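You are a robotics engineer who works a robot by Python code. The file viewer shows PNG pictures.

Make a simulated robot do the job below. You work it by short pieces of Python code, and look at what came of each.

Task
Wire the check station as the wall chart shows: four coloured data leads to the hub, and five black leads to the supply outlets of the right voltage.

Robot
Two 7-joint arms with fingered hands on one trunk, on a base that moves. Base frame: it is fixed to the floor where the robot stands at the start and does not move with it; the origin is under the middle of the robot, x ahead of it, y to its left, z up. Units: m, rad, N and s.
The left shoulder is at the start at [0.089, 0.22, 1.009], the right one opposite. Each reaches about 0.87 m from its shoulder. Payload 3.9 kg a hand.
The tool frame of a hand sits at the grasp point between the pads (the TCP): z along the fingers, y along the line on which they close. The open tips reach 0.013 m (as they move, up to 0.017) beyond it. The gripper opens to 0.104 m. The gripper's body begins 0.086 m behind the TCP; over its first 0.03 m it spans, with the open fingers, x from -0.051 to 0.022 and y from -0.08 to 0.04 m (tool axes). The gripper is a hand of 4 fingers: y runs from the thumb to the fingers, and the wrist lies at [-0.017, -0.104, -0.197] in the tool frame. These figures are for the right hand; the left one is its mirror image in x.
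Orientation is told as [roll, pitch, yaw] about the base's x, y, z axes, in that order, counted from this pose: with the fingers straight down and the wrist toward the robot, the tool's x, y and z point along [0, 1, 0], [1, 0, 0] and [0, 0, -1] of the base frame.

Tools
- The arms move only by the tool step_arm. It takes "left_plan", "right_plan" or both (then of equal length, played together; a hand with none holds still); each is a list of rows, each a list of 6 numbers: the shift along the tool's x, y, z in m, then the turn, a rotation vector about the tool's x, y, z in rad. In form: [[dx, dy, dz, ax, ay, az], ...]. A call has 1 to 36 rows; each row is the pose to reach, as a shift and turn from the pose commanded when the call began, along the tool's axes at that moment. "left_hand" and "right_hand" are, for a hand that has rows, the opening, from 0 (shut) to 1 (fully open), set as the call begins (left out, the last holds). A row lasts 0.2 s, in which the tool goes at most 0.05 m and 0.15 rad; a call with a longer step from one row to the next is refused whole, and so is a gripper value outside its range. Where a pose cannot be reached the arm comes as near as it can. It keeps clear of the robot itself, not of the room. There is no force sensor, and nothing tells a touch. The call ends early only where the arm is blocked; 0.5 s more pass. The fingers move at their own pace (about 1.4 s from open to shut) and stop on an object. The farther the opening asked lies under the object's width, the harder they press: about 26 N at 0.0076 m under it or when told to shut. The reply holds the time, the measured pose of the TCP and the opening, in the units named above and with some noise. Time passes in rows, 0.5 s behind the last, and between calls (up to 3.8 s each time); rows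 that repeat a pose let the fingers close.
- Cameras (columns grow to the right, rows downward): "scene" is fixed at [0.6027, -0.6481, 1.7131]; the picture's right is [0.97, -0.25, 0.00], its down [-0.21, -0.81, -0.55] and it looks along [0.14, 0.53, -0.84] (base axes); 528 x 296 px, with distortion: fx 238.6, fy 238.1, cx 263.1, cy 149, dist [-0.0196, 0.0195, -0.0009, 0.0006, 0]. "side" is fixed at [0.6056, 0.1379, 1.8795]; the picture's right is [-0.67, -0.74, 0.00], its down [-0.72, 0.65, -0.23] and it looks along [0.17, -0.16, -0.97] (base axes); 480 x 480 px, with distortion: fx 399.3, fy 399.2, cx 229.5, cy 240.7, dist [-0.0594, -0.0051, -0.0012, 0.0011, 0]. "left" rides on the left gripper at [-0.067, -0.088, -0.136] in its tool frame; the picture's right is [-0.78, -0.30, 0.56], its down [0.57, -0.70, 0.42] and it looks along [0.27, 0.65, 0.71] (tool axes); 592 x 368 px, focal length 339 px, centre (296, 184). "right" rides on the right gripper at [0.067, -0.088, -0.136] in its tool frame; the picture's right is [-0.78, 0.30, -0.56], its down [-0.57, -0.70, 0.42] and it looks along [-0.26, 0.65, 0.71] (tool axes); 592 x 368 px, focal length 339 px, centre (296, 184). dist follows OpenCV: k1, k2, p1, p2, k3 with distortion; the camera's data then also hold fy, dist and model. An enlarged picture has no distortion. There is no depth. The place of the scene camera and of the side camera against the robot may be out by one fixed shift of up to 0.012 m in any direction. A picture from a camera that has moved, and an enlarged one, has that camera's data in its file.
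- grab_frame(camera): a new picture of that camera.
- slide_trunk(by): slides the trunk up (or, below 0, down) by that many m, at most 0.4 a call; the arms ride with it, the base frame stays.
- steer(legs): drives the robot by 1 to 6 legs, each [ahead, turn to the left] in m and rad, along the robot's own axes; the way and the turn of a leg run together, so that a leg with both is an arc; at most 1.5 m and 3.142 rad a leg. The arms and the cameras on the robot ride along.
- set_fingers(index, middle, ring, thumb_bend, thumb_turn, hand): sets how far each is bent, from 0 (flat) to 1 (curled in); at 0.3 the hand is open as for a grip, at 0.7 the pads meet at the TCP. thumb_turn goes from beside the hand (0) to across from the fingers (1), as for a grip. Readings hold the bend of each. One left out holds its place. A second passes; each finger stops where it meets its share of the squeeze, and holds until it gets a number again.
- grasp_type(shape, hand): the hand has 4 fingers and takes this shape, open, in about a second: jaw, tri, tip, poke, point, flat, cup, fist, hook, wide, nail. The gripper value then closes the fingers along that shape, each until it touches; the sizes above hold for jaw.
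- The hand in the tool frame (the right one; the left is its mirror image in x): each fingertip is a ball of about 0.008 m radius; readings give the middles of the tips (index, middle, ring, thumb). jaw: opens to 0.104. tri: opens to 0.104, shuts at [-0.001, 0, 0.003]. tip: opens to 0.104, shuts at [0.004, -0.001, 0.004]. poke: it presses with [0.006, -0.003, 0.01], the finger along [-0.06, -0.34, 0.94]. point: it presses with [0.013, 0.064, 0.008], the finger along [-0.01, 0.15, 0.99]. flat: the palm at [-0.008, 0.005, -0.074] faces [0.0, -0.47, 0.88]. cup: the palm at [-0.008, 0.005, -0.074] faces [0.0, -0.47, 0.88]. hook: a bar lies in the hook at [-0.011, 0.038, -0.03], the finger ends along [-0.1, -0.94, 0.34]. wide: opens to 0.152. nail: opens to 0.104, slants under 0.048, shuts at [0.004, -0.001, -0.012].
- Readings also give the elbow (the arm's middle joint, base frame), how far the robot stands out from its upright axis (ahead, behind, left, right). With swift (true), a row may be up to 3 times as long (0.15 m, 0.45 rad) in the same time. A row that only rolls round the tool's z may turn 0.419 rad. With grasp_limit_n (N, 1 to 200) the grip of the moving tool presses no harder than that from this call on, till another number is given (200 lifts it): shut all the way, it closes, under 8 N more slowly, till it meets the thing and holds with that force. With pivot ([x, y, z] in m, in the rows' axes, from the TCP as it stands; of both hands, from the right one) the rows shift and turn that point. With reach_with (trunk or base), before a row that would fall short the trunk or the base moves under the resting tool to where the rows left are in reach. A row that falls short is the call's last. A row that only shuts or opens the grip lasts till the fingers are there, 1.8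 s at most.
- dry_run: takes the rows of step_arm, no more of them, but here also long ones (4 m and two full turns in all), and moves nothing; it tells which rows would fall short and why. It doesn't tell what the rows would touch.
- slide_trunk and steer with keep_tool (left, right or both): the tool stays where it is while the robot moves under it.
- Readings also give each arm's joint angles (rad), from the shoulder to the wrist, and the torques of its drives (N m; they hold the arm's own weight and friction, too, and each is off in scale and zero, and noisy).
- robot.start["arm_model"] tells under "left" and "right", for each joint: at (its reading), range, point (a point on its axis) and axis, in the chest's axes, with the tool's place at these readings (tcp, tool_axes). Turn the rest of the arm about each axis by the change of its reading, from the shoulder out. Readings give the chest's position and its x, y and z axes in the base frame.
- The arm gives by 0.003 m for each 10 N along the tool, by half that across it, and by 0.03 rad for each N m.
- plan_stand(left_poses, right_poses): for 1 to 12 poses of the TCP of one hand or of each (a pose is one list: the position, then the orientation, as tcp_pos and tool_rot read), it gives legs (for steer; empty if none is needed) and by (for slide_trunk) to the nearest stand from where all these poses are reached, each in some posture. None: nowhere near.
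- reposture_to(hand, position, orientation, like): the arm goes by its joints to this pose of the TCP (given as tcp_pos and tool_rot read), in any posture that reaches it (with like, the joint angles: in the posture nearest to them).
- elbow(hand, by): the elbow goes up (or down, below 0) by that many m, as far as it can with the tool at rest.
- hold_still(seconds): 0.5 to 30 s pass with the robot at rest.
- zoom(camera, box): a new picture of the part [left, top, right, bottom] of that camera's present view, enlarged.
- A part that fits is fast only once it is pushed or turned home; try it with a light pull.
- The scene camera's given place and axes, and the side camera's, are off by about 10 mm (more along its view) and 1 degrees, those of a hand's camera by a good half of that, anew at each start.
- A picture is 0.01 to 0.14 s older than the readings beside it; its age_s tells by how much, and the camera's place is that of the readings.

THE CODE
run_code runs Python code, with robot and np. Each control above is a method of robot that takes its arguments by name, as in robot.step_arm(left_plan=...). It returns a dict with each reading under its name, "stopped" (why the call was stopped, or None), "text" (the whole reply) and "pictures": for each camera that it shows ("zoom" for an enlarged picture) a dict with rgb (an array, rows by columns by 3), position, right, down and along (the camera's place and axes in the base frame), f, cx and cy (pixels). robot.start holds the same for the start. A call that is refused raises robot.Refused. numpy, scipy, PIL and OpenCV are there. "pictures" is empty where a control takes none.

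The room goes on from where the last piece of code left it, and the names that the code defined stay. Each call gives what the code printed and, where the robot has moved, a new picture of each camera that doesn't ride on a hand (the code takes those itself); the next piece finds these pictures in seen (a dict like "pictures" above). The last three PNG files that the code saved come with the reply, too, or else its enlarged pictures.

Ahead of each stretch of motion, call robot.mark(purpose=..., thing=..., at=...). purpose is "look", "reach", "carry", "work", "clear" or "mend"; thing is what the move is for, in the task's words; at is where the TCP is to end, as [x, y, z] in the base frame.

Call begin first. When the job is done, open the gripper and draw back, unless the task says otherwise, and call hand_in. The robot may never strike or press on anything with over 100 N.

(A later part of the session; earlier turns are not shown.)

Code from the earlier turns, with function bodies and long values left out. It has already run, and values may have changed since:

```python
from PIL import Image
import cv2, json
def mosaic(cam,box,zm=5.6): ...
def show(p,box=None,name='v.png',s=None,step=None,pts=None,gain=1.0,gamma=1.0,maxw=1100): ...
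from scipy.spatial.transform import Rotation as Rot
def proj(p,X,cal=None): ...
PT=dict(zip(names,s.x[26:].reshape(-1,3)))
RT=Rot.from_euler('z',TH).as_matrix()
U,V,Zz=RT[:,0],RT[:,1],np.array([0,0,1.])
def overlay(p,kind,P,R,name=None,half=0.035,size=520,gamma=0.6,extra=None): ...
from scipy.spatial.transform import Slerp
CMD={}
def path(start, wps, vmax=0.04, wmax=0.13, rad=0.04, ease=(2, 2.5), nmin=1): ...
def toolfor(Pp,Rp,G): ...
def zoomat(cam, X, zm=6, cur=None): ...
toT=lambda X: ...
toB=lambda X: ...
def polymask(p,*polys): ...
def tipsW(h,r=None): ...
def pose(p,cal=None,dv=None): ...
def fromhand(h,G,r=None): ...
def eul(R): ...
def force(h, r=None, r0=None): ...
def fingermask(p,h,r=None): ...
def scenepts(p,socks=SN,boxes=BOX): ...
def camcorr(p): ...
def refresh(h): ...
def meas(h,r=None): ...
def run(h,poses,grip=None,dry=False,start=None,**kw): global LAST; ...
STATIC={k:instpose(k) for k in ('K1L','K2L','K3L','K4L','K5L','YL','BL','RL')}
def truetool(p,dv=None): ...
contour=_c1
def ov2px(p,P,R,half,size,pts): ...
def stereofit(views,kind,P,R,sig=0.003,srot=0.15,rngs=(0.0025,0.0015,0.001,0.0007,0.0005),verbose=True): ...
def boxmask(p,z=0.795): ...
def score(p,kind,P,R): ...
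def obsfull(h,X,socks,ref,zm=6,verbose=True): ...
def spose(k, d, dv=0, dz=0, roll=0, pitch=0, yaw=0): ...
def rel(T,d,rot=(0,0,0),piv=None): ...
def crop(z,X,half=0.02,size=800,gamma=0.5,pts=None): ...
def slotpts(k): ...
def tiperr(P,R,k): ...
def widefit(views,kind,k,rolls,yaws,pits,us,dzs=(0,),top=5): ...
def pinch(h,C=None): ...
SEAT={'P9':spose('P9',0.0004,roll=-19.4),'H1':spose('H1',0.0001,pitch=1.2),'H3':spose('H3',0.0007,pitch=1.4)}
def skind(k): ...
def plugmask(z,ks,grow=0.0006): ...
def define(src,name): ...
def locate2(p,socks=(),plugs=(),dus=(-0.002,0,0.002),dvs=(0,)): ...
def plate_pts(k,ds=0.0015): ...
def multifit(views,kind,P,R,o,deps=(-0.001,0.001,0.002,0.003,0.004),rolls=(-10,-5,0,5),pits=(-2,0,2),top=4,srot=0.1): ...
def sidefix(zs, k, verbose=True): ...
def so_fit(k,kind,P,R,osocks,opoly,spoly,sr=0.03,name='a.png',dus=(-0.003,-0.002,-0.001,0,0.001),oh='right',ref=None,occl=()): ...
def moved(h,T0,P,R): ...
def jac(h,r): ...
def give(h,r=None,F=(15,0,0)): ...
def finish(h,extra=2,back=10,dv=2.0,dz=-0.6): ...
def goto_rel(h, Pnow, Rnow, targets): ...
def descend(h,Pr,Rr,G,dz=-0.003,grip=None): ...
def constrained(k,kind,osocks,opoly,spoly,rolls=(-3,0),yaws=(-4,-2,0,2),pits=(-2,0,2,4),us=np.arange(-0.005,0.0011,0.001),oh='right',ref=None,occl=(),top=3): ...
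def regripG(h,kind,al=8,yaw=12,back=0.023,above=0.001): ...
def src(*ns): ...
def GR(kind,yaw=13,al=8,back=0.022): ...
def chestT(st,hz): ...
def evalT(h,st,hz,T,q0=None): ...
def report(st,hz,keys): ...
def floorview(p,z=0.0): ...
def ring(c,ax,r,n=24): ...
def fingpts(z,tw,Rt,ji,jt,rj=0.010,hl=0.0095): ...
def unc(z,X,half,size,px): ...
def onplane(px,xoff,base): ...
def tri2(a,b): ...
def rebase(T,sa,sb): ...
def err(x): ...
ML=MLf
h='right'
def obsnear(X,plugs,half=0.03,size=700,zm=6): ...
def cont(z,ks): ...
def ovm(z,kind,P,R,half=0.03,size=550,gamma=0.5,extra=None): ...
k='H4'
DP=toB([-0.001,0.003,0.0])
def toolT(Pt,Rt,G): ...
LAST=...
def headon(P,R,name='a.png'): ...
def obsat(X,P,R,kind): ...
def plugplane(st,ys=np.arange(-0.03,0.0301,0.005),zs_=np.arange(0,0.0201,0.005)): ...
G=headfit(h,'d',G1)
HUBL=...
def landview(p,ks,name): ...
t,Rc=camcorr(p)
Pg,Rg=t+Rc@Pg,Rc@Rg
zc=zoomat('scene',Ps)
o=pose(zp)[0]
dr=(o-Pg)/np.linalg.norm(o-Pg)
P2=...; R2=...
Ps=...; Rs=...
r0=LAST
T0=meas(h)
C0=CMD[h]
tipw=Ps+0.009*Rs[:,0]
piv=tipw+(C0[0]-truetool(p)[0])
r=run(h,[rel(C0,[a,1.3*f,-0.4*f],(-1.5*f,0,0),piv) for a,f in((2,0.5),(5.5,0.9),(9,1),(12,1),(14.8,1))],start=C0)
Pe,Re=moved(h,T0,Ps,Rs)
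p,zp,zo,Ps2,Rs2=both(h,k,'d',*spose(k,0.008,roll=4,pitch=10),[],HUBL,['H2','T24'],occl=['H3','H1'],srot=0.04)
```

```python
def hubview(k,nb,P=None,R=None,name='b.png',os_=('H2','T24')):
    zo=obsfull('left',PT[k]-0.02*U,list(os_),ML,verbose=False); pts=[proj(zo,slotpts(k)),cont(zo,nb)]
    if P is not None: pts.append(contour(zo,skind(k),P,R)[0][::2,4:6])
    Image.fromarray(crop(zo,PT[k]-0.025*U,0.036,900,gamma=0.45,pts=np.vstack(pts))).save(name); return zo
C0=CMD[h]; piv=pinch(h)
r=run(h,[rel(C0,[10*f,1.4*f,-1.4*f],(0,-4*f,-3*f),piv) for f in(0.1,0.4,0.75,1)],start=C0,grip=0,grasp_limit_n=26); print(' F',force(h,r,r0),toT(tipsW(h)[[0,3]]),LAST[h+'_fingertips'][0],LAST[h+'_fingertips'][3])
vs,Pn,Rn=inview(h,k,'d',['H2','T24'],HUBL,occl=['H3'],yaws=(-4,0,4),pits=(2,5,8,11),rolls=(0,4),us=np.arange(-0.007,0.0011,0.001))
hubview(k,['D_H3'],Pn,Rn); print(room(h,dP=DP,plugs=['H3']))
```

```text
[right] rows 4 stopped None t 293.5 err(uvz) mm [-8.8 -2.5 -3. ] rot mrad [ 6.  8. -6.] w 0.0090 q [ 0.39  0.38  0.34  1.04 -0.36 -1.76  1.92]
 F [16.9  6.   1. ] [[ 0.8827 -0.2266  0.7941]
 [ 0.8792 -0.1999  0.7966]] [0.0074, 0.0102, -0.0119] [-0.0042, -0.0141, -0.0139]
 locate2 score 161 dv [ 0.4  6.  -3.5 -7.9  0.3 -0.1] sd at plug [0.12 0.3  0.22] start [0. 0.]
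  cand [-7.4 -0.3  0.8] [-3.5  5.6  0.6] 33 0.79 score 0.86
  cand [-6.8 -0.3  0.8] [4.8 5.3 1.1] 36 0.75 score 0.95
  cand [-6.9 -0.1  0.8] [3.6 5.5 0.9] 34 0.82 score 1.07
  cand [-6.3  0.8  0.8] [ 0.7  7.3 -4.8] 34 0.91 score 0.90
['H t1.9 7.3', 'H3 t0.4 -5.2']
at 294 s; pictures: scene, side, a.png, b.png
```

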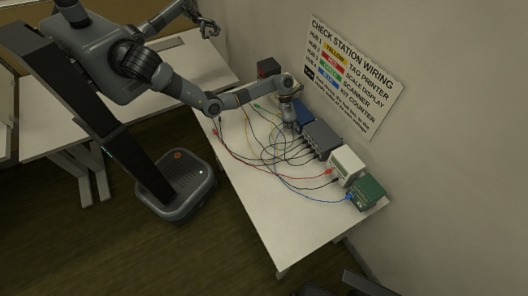

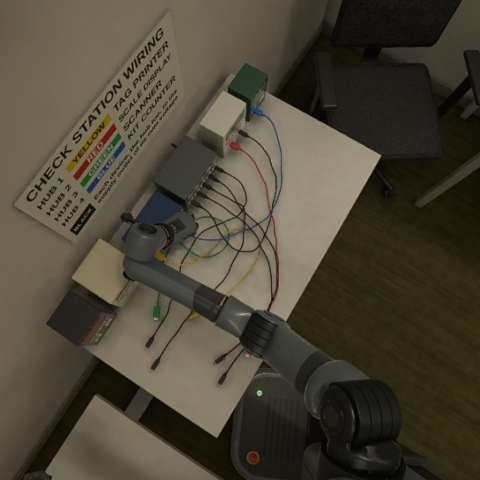

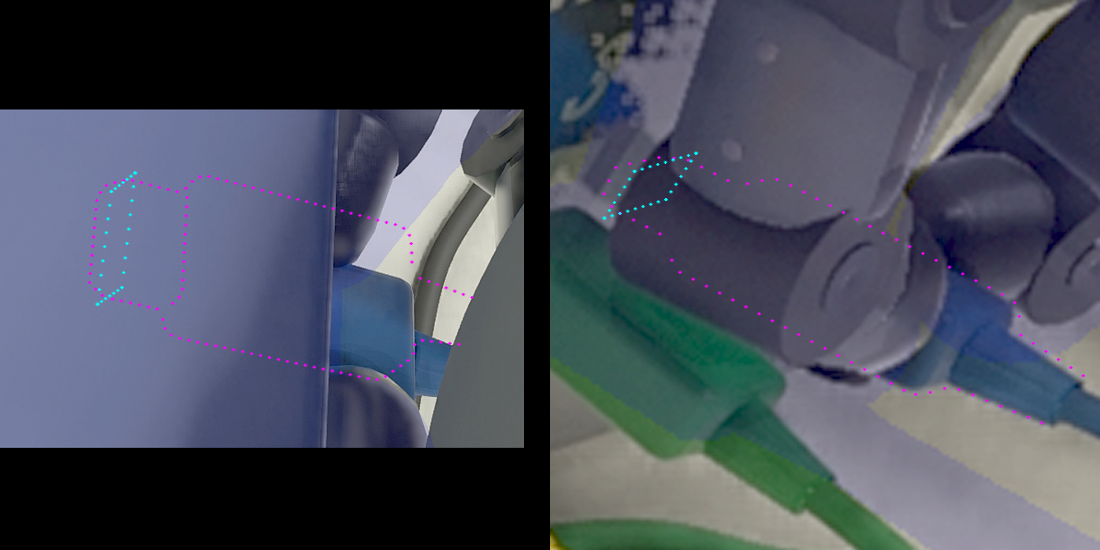

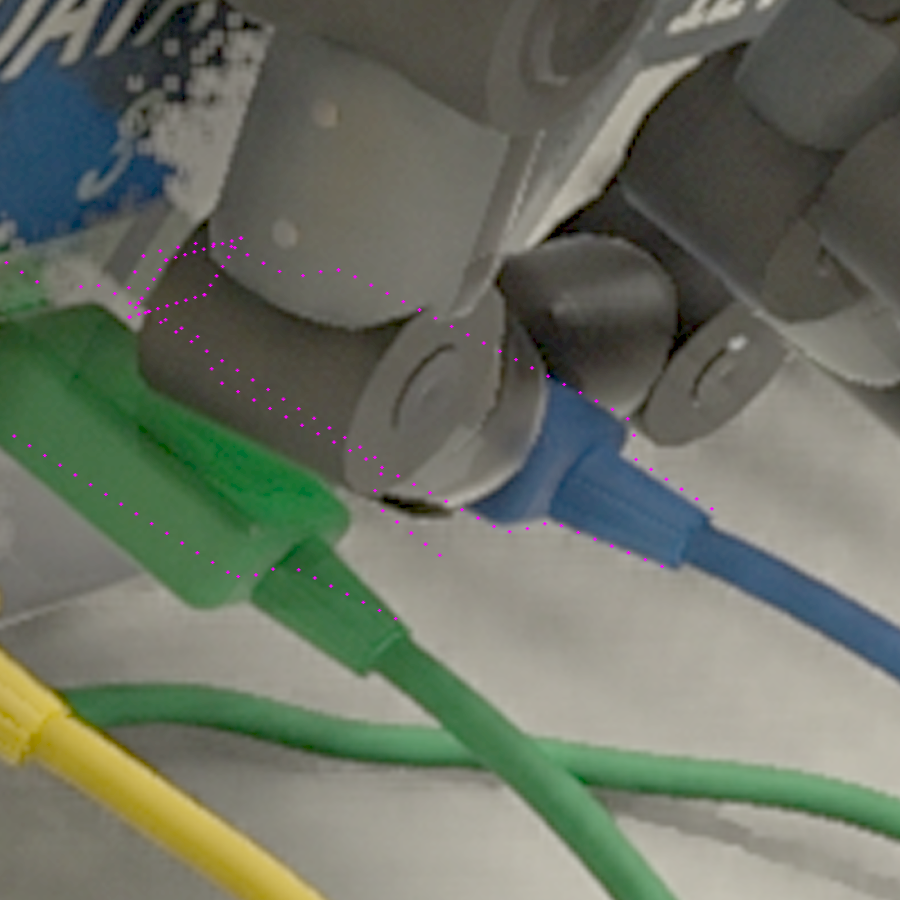

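```python
HUBL2=['D_H1','K_P12','K_P24','K_P5']
p=mosaic(h,[0,0,397,368],zm=2.5); fingermask(p,h); locate2(p,[],HUBL2,dus=np.arange(-0.003,0.0031,0.001),dvs=np.arange(-0.003,0.0031,0.001)); landview(p,HUBL,'c.png')
t,Rc=camcorr(p); P,R=spose(k,0.006,pitch=5); zp=zoomat(h,Rc.T@(P-0.025*U-t),zm=5); zp['dv']=p['dv']; fingermask(zp,h); boxmask(zp)
zo=obsfull('left',PT[k]-0.02*U,['H2','T24'],ML,verbose=False); zo.pop('mask',None)
def rearonly(zo,poly,X,half,size):
    H,W=zo['rgb'].shape[:2]; m=np.ones((H,W),np.uint8); cv2.fillPoly(m,[np.round([unc(zo,X,half,size,q) for q in poly]).astype(np.int32)],0); zo['mask']=m>0
rearonly(zo,[(480,520),(550,430),(560,360),(640,420),(760,520),(720,600),(500,560)],PT[k]-0.025*U,0.036,900)
Pn,Rn=widefit([zp,zo],'d',k,(0,4),(-6,-3,0,3,6),(0,3,6,9),np.arange(-0.008,-0.002,0.001),top=5)
Image.fromarray(np.hstack([ovm(z,'d',Pn,Rn,0.03,extra=slotpts(k)) for z in (zp,zo)])).save('a.png'); print(toT(truetool(p)[0]-meas(h)[0]))
```

```text
locate2 score 130 dv [ 0.6  2.5 -0.6  2.6  0.3  0.4] sd at plug [0.15 0.32 0.27] start [0. 0.]
  cand [-7.  -0.3  0.9] [ 5.1  5.6 -0.5] 61 0.85 score 1.85
  cand [-7.  -0.3  1. ] [ 6.2  5.7 -0.5] 58 0.95 score 1.86
  cand [-7.  -0.3  0.9] [ 4.9  5.7 -0.4] 61 0.87 score 1.86
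  cand [-7.1 -0.2  0.9] [ 5.2  5.7 -0.3] 63 0.87 score 1.76
  cand [-6.6  0.4  0.8] [ 3.8  6.7 -3.5] 43 0.95 score 1.54
[-0.001   0.002  -0.0001]
at 294 s; pictures: c.png, a.png
```

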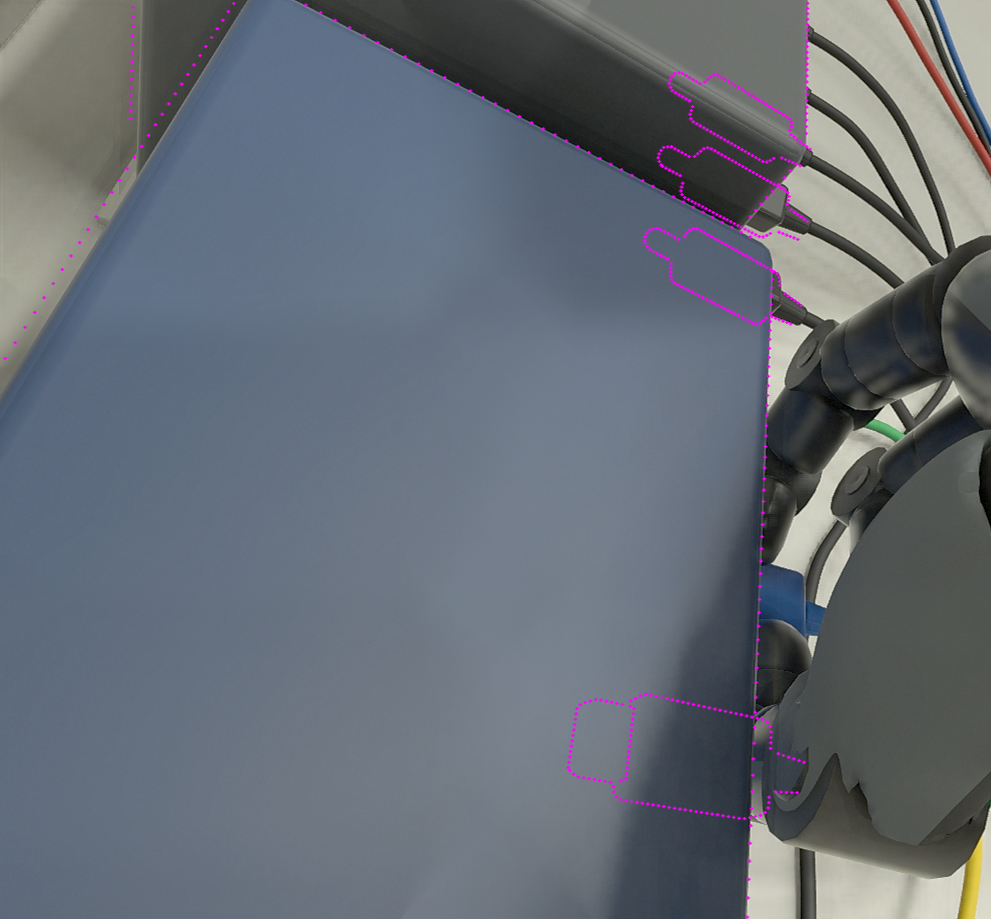

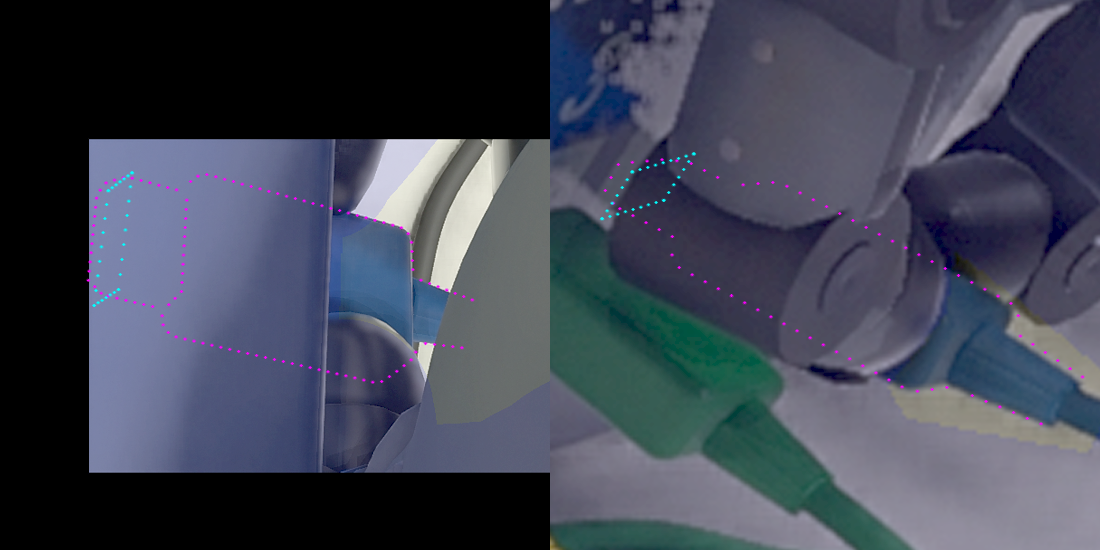

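```python
define('''def rearfit2(h,k,kind,plugs,osocks,rolls=(0,4),yaws=(-6,-3,0,3,6),pits=(-3,0,3,6),us=np.arange(-0.008,0.0011,0.001),top=3,nb=('D_H3',)):
    p=mosaic(h,[0,0,397,368],zm=2.5); fingermask(p,h); locate2(p,[],plugs,dus=np.arange(-0.003,0.0031,0.001),dvs=np.arange(-0.003,0.0031,0.001)); dP=truetool(p)[0]-meas(h)[0]
    t,Rc=camcorr(p); P,R=spose(k,0.004); zp=zoomat(h,Rc.T@(P-0.025*U-t),zm=5); zp['dv']=p['dv']; fingermask(zp,h); boxmask(zp)
    zo=obsfull('left',PT[k]-0.02*U,osocks,ML,verbose=False); zo.pop('mask',None); _hm(zo,h,dP,-0.0005)
    polymask(zo,proj(zo,np.array([PT[k]+U*a+Zz*b+V*0.012 for a,b in((0.02,0.03),(-0.022,0.03),(-0.022,-0.03),(0.02,-0.03))])))
    polymask(zo,proj(zo,np.array([PT[k]+U*a+Zz*b+V*0.012 for a,b in((0,-0.0085),(-0.08,-0.0105),(-0.08,-0.04),(0,-0.04))])))
    Pn,Rn=widefit([zp,zo],kind,k,rolls,yaws,pits,us,top=top)
    Image.fromarray(np.hstack([ovm(zp,kind,Pn,Rn,0.03,size=600),crop(zo,PT[k]-0.025*U,0.036,600,gamma=0.45,pts=np.vstack([contour(zo,kind,Pn,Rn)[0][::2,4:6],cont(zo,nb)]))])).save('a.png')
    print(' dP',np.round(toT(dP)*1e3,1),'tips in plug',np.round((tipsW(h)[[0,3]]+dP-Pn)@Rn*1e3,1).tolist(),room(h,dP=dP)); return Pn,Rn
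''','rearfit2')
C0=CMD[h]; piv=pinch(h)-0.004*Zz
robot.mark(purpose='mend',thing='blue data lead into hub port 4',at=[float(x) for x in rel(C0,[0,0,-1.5])[0]])
r=run(h,[rel(C0,[a,-0.3*f,-1.2*f],(-5*f,-3*f,0),piv) for a,f in((-2.5,0.4),(-3.5,0.8),(-3,1))],start=C0); print(' F',force(h,r,r0),toT(tipsW(h)[[0,3]]),LAST[h+'_fingertips'][0],LAST[h+'_fingertips'][3])
Pn,Rn=rearfit2(h,k,'d',HUBL2,['H2','T24'])
```

```text
[right] rows 3 stopped None t 294.6 err(uvz) mm [-5.2 -1.8  0.2] rot mrad [ 8.  9. -1.] w 0.0092 q [ 0.35  0.36  0.31  1.08 -0.43 -1.74  1.99]
 F [11.9  3.4 -1.6] [[ 0.8831 -0.226   0.7973]
 [ 0.8808 -0.2012  0.798 ]] [0.0074, 0.0102, -0.0119] [-0.0023, -0.0126, -0.0144]
 locate2 score 195 dv [ 0.1  4.2 -1.2  3.1  1.5  0.2] sd at plug [0.09 0.21 0.19] start [0. 2.]
  cand [-6.4 -0.4  0.9] [4.5 6.7 2.5] 44 0.91 score 1.78
  cand [-7.1  0.1  0.9] [4.2 7.8 0.8] 65 0.83 score 1.87
  cand [-6.5 -0.3  0.7] [4.  6.7 3.6] 57 0.93 score 1.71
 dP [-0.9  3.6 -0.9] tips in plug [[-16.7, -10.2, 4.0], [-18.8, 14.5, 2.7]] ['H t1.9 7.4']
at 295 s; pictures: scene, side, a.png
```

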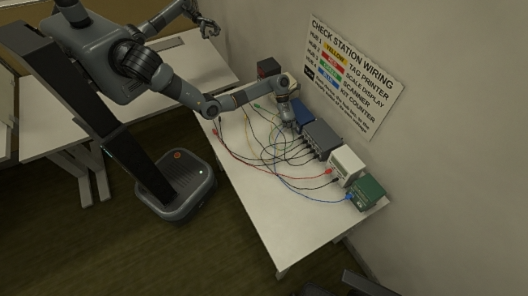

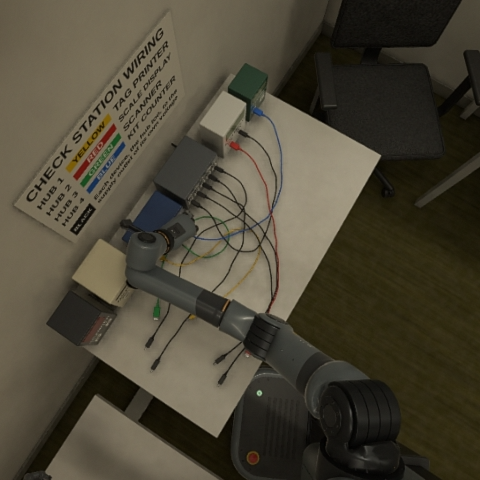

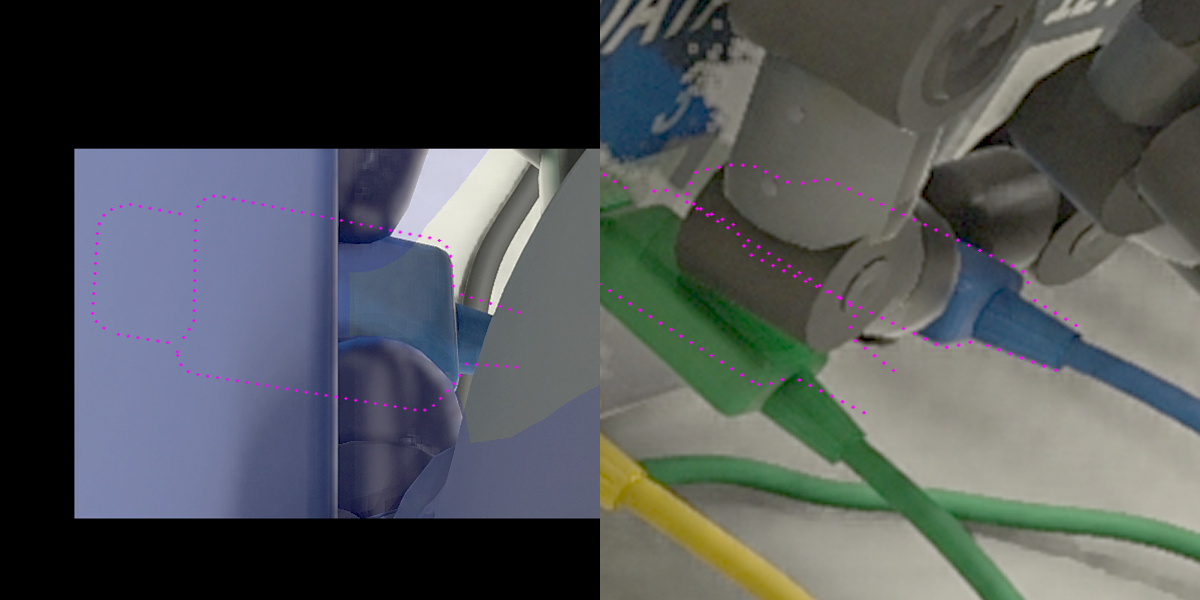

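```python
C0=CMD[h]; piv=pinch(h)-0.004*Zz
r=run(h,[rel(C0,[a,0.2*f,-3.4*f],(-1.5*f,-2.5*f,0),piv) for a,f in((0,0.45),(0.3,0.85),(0.8,1))],start=C0); print(' F',force(h,r,r0),toT(tipsW(h)[[0,3]]),LAST[h+'_fingertips'][0],LAST[h+'_fingertips'][3])
Pn,Rn=rearfit2(h,k,'d',HUBL2,['H2','T24'])
```

```text
[right] rows 3 stopped None t 295.4 err(uvz) mm [-5.4 -2.2  0.7] rot mrad [ 7.  4. -3.] w 0.0092 q [ 0.33  0.35  0.3   1.1  -0.45 -1.71  2.03]
 F [10.5  0.7 -4.1] [[ 0.8835 -0.226   0.7948]
 [ 0.8821 -0.2002  0.7956]] [0.0074, 0.0102, -0.0119] [-0.0017, -0.0138, -0.0152]
 locate2 score 191 dv [ 0.7  3.4 -1.3 -0.5  2.3  1.3] sd at plug [0.09 0.21 0.19] start [-1.  1.]
  cand [-4.  -0.6  0.6] [2.3 1.6 1.9] 71 0.96 score 2.43
  cand [-3.9 -0.5  0.6] [1.9 1.5 2. ] 70 0.94 score 2.44
  cand [-3.9 -0.4  0.5] [1.7 1.5 2.1] 61 0.97 score 2.37
 dP [-1.2  3.6 -0.5] tips in plug [[-19.4, -9.4, 3.5], [-19.9, 16.4, 3.4]] ['H t2.0 7.9']
at 300 s; pictures: scene, side, a.png
```

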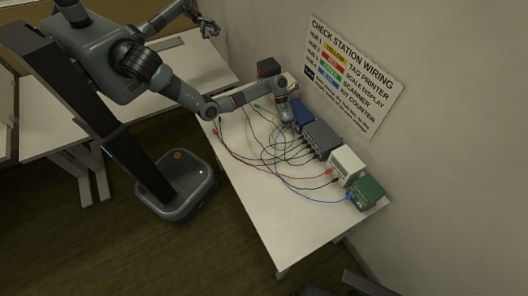

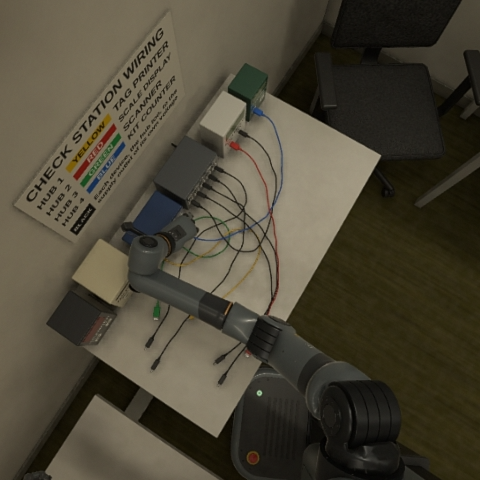

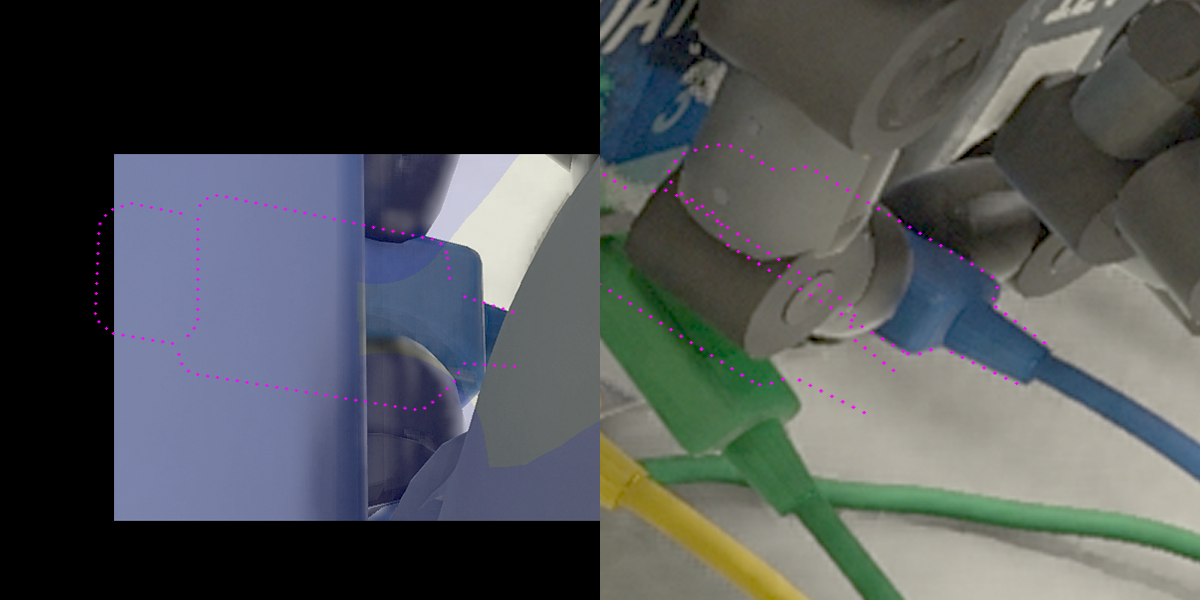

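```python
refresh(h)
Pn,Rn=rearfit2(h,k,'d',HUBL2,['H2','T24'])
zo=hubview(k,['D_H3'],Pn,Rn)
```

```text
locate2 score 224 dv [-0.   3.3 -1.6  0.1  2.2 -1.4] sd at plug [0.09 0.21 0.18] start [0. 1.]
  cand [-4.3  0.6  0.1] [ 0.6  2.8 -5.1] 77 0.96 score 2.61
  cand [-4.3  0.4  0.3] [ 1.1  2.3 -5.3] 77 1.0 score 2.65
  cand [-3.1  0.1  0. ] [ 0.5  0.9 -0.7] 67 0.97 score 2.29
 dP [-0.7  3.6 -0.5] tips in plug [[-16.7, -11.6, 2.3], [-20.6, 14.0, 2.5]] ['H t2.0 7.0']
at 303 s; pictures: a.png, b.png
```

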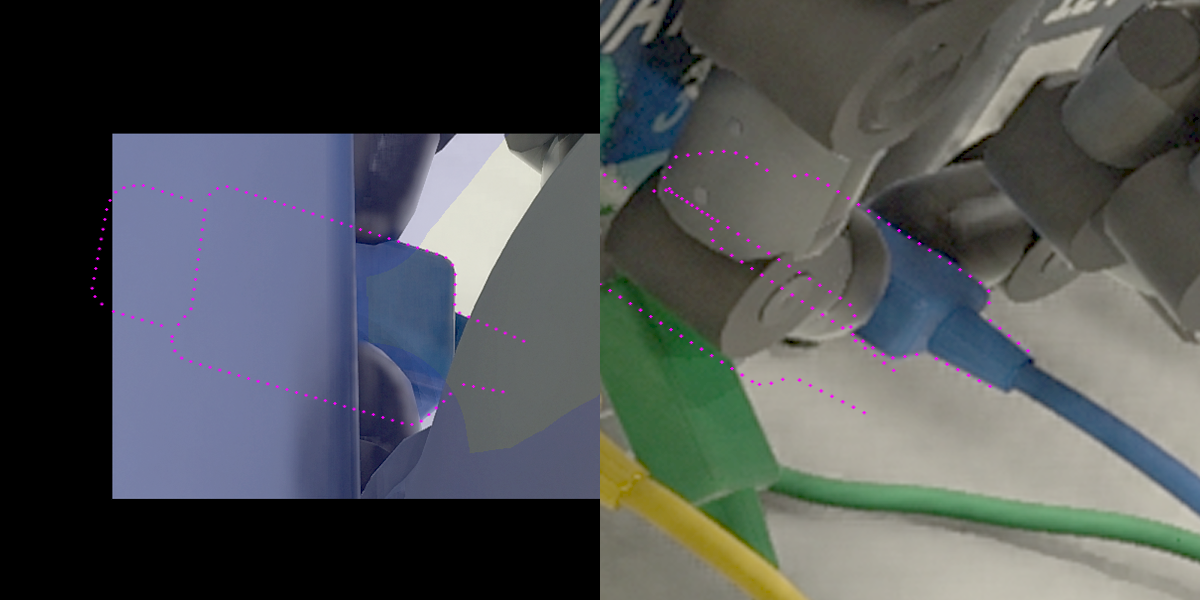

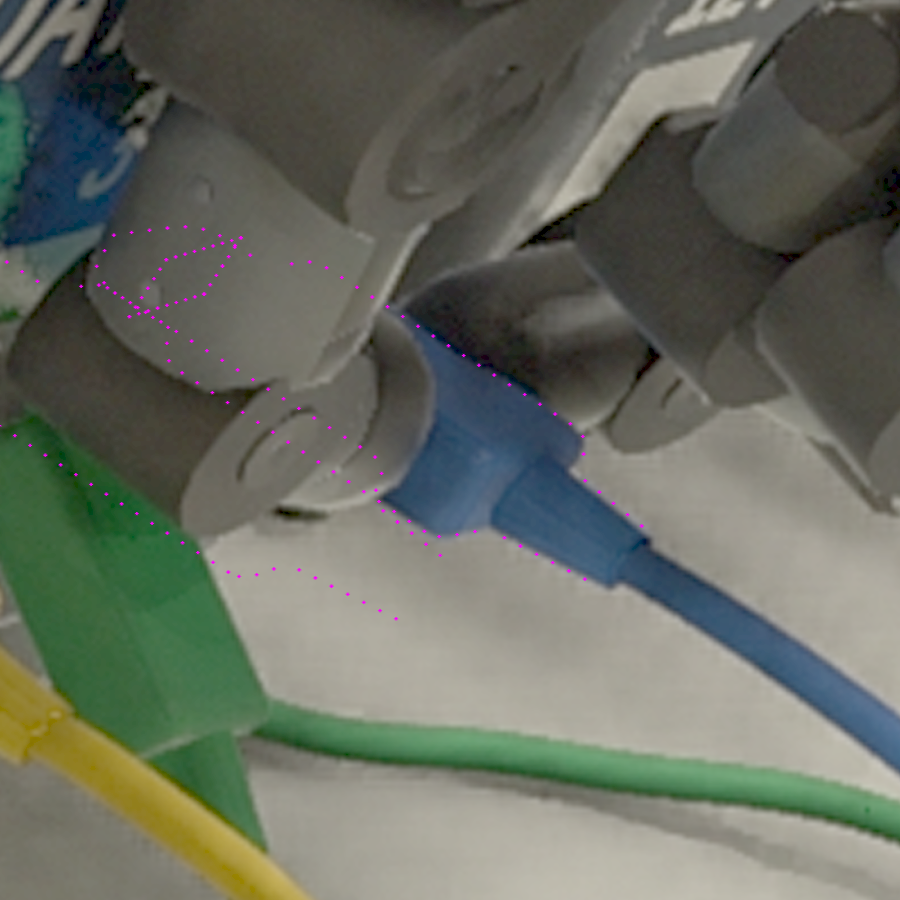

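```python
SEAT_G=SEAT.pop('H3'); STATIC_G=STATIC.pop('D_H3')
C0=CMD[h]; piv=pinch(h)
robot.mark(purpose='mend',thing='blue data lead into hub port 4',at=[float(x) for x in rel(C0,[-8,0,0])[0]])
r=run(h,[rel(C0,[a,-1.5*f,0.3*f],(4*f,0,2*f),piv) for a,f in((-2,0),(-4.5,0.4),(-7,0.85),(-8,1))],start=C0,grip=0.27); print(' F',force(h,r,r0),toT(tipsW(h)[[0,3]]),LAST[h+'_fingertips'][0],LAST[h+'_fingertips'][3])
Pn,Rn=rearfit2(h,k,'d',HUBL2,['H2','T24'],nb=('D_H1',),pits=(-6,-3,0,3))
zo=zoomat('left',PT['H3']-0.04*U-0.01*Zz,zm=6); show(zo,name='b.png',gamma=0.5)
```

```text
[right] rows 4 stopped None t 304.2 err(uvz) mm [-2.2 -1.1  0.1] rot mrad [ 6.  7. -2.] w 0.0303 q [ 0.3   0.34  0.33  1.17 -0.41 -1.7   1.96]
 F [ 0.3 -0.2 -0.6] [[ 0.8775 -0.2372  0.7937]
 [ 0.8828 -0.1914  0.7947]] [0.0089, 0.0211, -0.012] [0.0012, -0.0244, -0.0133]
 locate2 score 241 dv [-1.4  3.7 -1.2  0.2  1.5 -0.3] sd at plug [0.09 0.21 0.2 ] start [2. 3.]
  cand [-4.5  0.3 -0.3] [ 0.7 -2.4 -3. ] 134 0.99 score 3.80
  cand [-4.5  0.3 -0.3] [ 0.9 -2.4 -3.1] 138 0.98 score 3.76
  cand [-4.5  0.3 -0.2] [ 0.7 -2.5 -3. ] 133 0.98 score 3.80
 dP [ 0.4  3.8 -1.4] tips in plug [[-21.5, -23.1, 3.9], [-18.6, 23.0, 4.2]] ['H t2.0 6.6']
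at 304 s; pictures: scene, side, a.png, b.png
```

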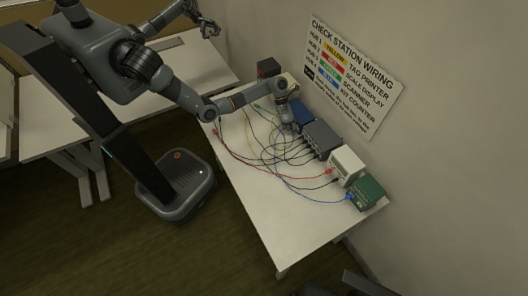

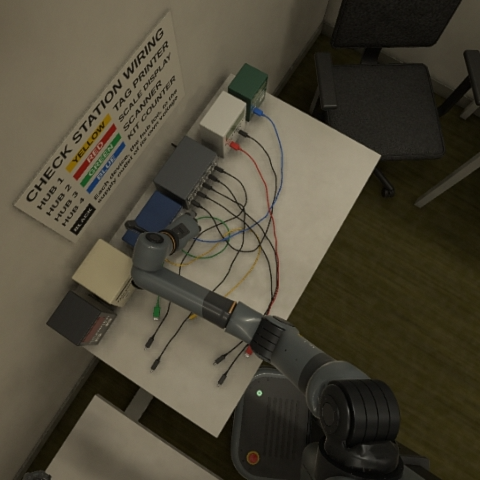

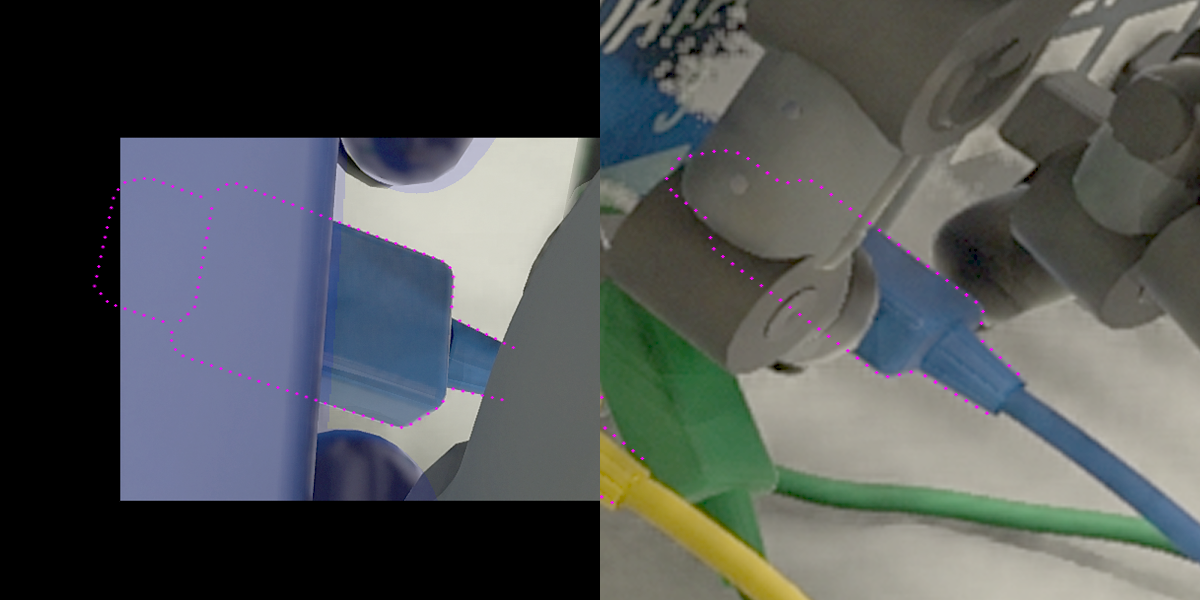

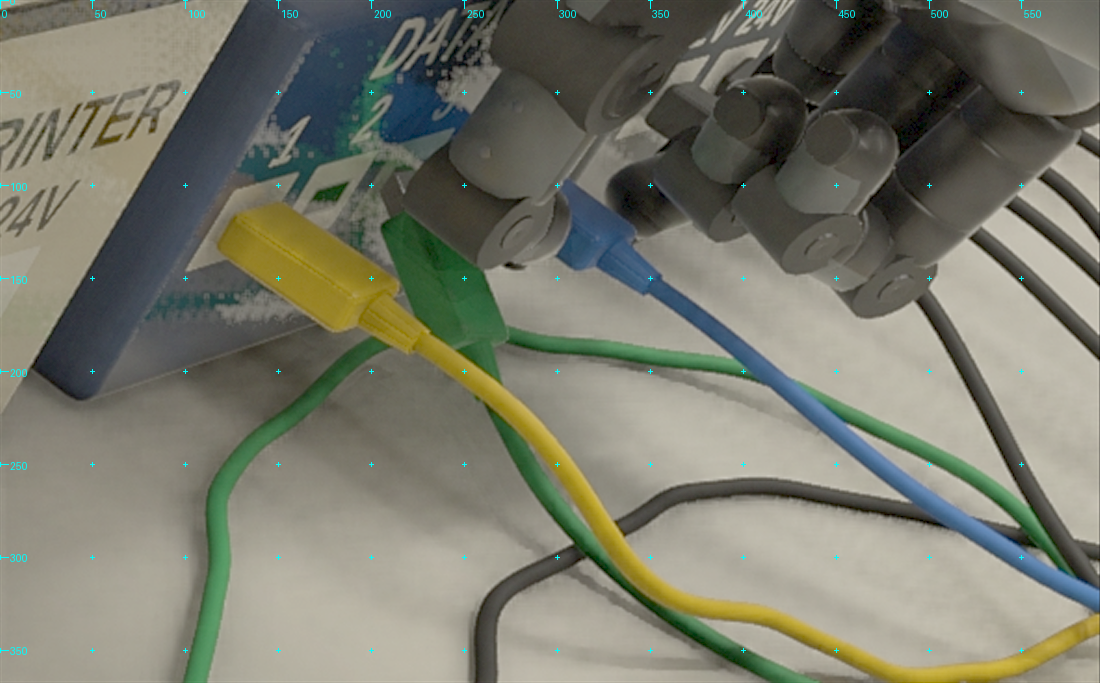

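```python
PBl,RBl=Pn,Rn
Gt=tipframe(h,'d',al=9,yaw=16,back=0.0235,r=0.0045+0.0008)   # ball centres about at the plug's axis height
Tb=toolT(PBl,RT.copy(),Gt); Tup=rel(Tb,[-20,0,42])
C=CMD[h]; ps=path(C,[rel(C,[-3,0,18]),Tup],vmax=0.02,ease=(1.5,2))
robot.mark(purpose='mend',thing='blue data lead into hub port 4',at=[float(x) for x in Tb[0]])
run(h,ps,start=C)
print(room(h,dP=DP,tips=[[0.0123,0.0583,0.0033],[0,0,0],[0,0,0],[0.0004,-0.0601,0.0017]],shape='tip',plugs=['H1','P12']))
r=robot.grasp_type(shape='tip',hand='right'); LAST=r; refresh(h); print(r['stopped'],r['clock'],r['right_width'])
zo=obsfull('left',PT['H3']-0.02*U,['H2','H5','T24'],ML); show(zo,name='b.png',gamma=0.5)
p=mosaic(h,[0,0,397,368],zm=2.5); fingermask(p,h); locate2(p,[],HUBL2,dus=np.arange(-0.003,0.0031,0.001),dvs=np.arange(-0.003,0.0031,0.001)); landview(p,HUBL2,'c.png')
```

```text
[right] rows 5 stopped None t 305.5 err(uvz) mm [-0.3 -2.3 -0.6] rot mrad [ 5. 11.  2.] w 0.0296 q [ 0.21  0.32  0.36  1.46 -0.4  -1.84  1.87]
['H t0.0 27.2']
None 306.8 0.1024
 observer shift px [1 2] q 2.58/0.64 n 210 med 0.50
 locate2 score 348 dv [ 0.2  4.3 -1.2  0.2  1.8 -0.3] sd at plug [0.1  0.2  0.36] start [0. 2.]
at 309 s; pictures: scene, side, b.png, c.png
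```

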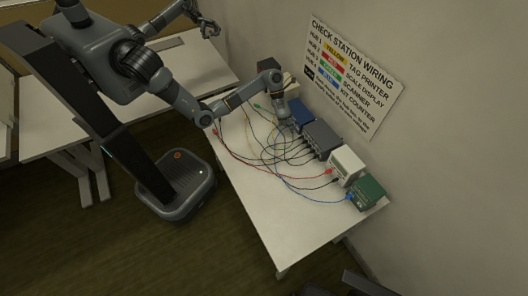

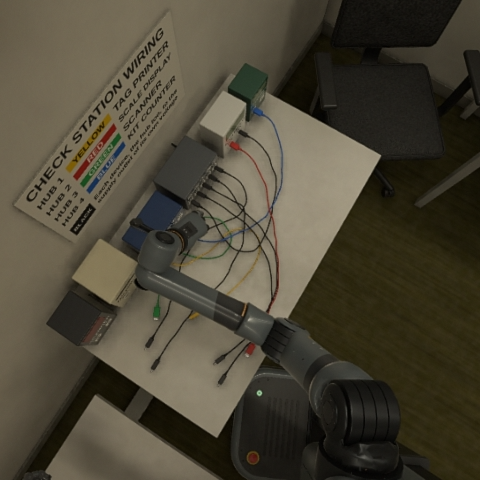

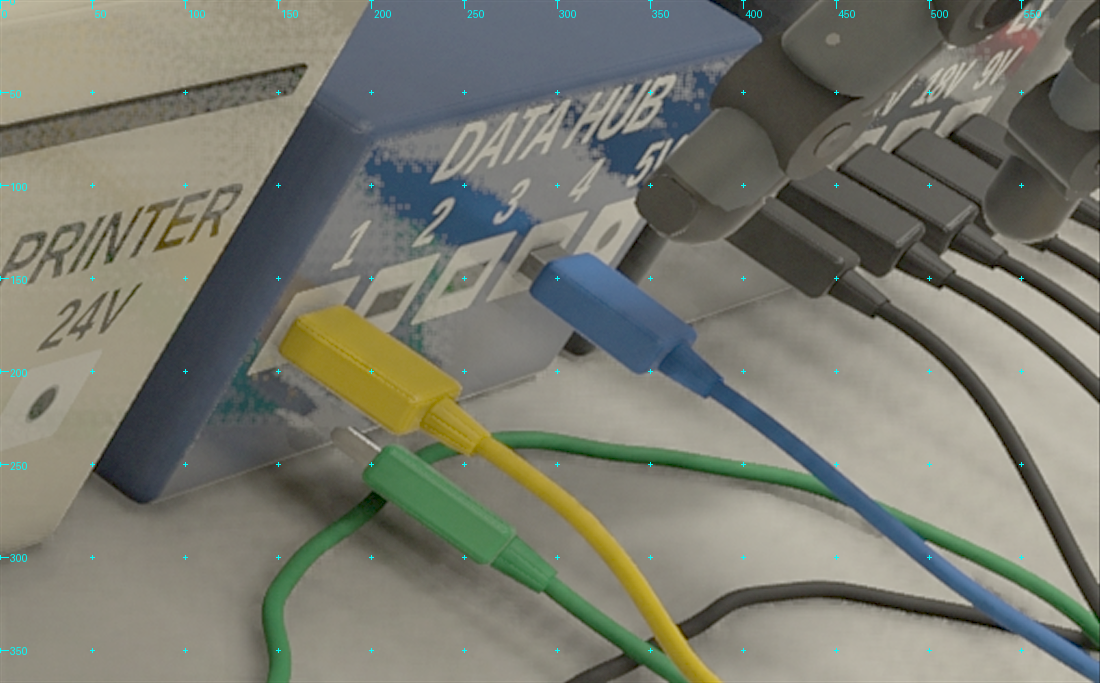

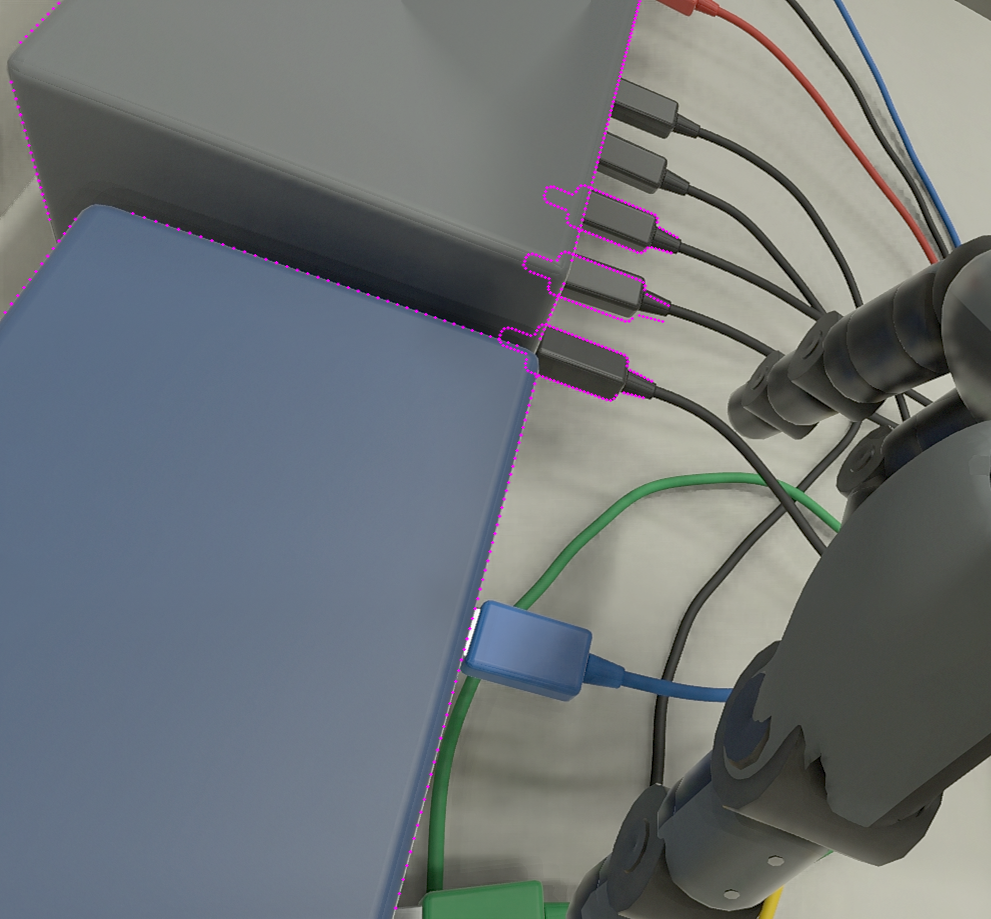

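```python
t,Rc=camcorr(p); zp=zoomat(h,Rc.T@(PBl-0.014*U-t),zm=5); zp['dv']=p['dv']; fingermask(zp,h); boxmask(zp); zo.pop('mask',None)
PBl,RBl=stereofit([zp,zo],'d',PBl,RBl,srot=0.1,rngs=(0.0015,0.001,0.0007,0.0005)); dP=truetool(p)[0]-meas(h)[0]; print(toT(PBl-PT[k]),toT(dP))
Pax=PBl-0.0235*RBl[:,0]+0.0235*U; Pax[2]=0.5*(Pax[2]+PT[k][2])
Tb=toolfor(Pax-dP,RT.copy(),Gt); Tm=meas(h)
ps=[(Tm[0]+(Tb[0]-Tm[0])*np.array([a,a,b]),Slerp([0,1],Rot.from_matrix([Tm[1],Tb[1]]))(a).as_matrix()) for a,b in((0.1,0.03),(0.3,0.1),(0.55,0.2),(0.8,0.36),(0.95,0.56),(1,0.77),(1,0.93),(1,1))]
r0=LAST; r=run(h,ps,grip=0.27); print(' F',force(h,r,r0))
Pn,Rn=rearfit2(h,k,'d',HUBL2,['H2','T24'],nb=('D_H1',),pits=(-6,-3,0,3))
```

```text
stereo [ 0.9008 -0.2113  0.7897] [ 0.9 -2.6 -2.4] tip [ 0.9098 -0.2117  0.7901] n 303 inl 0.97 sd [0.  0.1 0.1 9.9 4.5 2.6]
[-0.0045  0.0005 -0.0002] [-0.0015  0.0042 -0.0009]
[right] rows 8 stopped None t 314.2 err(uvz) mm [-1.6  1.4 -2.1] rot mrad [ 5. -8. -0.] w 0.0243 q [ 0.25  0.32  0.35  1.28 -0.39 -1.71  1.95]
 F [0.  1.9 1.7]
 locate2 score 300 dv [-0.1  2.6 -2.   1.1  1.6 -2.4] sd at plug [0.07 0.2  0.24] start [1. 0.]
  cand [-4.5  0.4 -0.3] [ 0.6 -2.2 -2.9] 179 0.96 score 4.46
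  cand [-4.5  0.4 -0.3] [ 0.6 -2.2 -2.9] 174 0.97 score 4.46
  cand [-7.   0.5 -0.4] [ 0.1 -3.5 -2.2] 128 0.84 score 3.22
 dP [-0.3  3.1  0.5] tips in plug [[-24.1, -19.5, 0.4], [-23.0, 21.4, 1.4]] ['H t1.7 16.4']
at 314 s; pictures: scene, side, a.png
```

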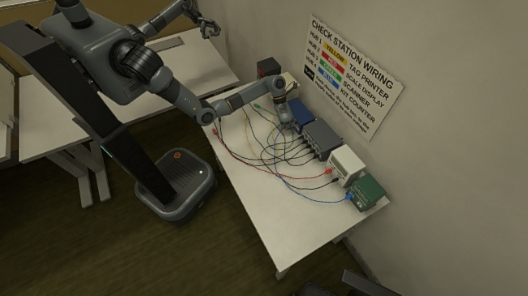

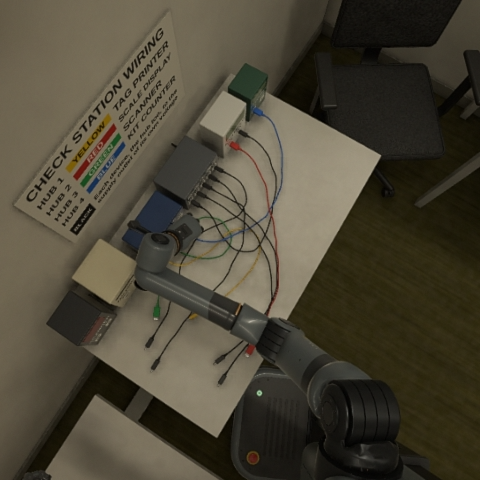

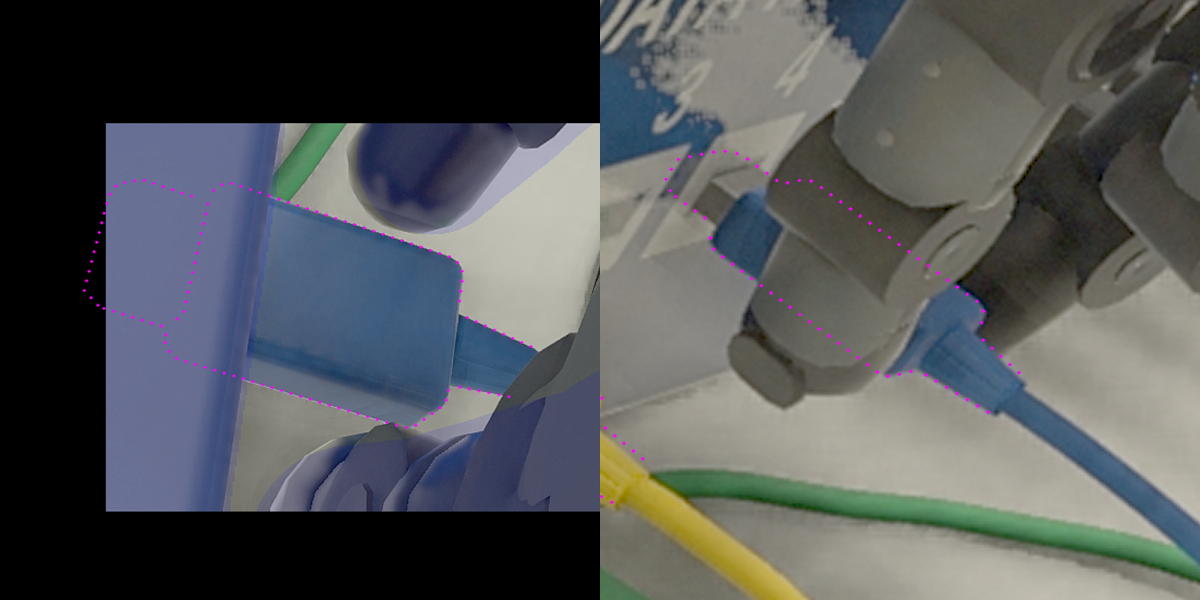

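```python
C0=CMD[h]; r0=LAST; run(h,[C0],start=C0,grip=0,grasp_limit_n=26); print(force(h,LAST,r0),toT(tipsW(h)[[0,3]]),LAST[h+'_fingertips'][0],LAST[h+'_fingertips'][3])
robot.mark(purpose='work',thing='blue data lead into hub port 4',at=[float(x) for x in rel(C0,[7,0,0])[0]])
r=press2(h,du=15,dv0=0,dv=1.4,dz0=0,dz=-0.8,yaw=-5)
Pn,Rn=rearfit2(h,k,'d',HUBL2,['H2','T24'],nb=('D_H1',),pits=(-6,-3,0,3))
```

```text
[right] rows 1 stopped None t 315.7 err(uvz) mm [ 0.3 -1.3 -2.5] rot mrad [ 4. -9. -3.] w 0.0085 q [ 0.25  0.32  0.35  1.28 -0.4  -1.71  1.95]
[-2.4  2.8  0.6] [[ 0.88   -0.2285  0.788 ]
 [ 0.8769 -0.2022  0.7893]] [0.0083, 0.012, 0.0039] [-0.0018, -0.0125, 0.0022]
[right] rows 5 stopped None t 317.1 err(uvz) mm [-7.7 -2.1 -1.1] rot mrad [ -4.   2. -11.] w 0.0083 q [ 0.33  0.34  0.36  1.16 -0.41 -1.73  2.03]
 F [16.3  7.5  1.9] tips [[ 0.8857 -0.2281  0.7887]
 [ 0.8802 -0.2018  0.7903]] [0.0083, 0.012, 0.0039] [-0.0062, -0.0105, 0.0009]
 locate2 score 243 dv [ 0.8  2.3 -1.8 -0.6 -0.7 -1.6] sd at plug [0.07 0.17 0.19] start [0. 0.]
  cand [-2.5 -0.5 -0. ] [ 2.5 -0.7  4.6] 81 1.0 score 2.54
  cand [-2.5 -0.5 -0. ] [ 2.3 -0.6  4.5] 84 1.0 score 2.61
  cand [-2.5 -0.4 -0. ] [ 2.6 -0.3  4.5] 75 1.0 score 2.59
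 dP [-0.5  3.   0.6] tips in plug [[-18.6, -11.4, -0.0], [-22.0, 15.3, 0.6]] ['H i0.0 12.9']
at 317 s; pictures: scene, side, a.png
```

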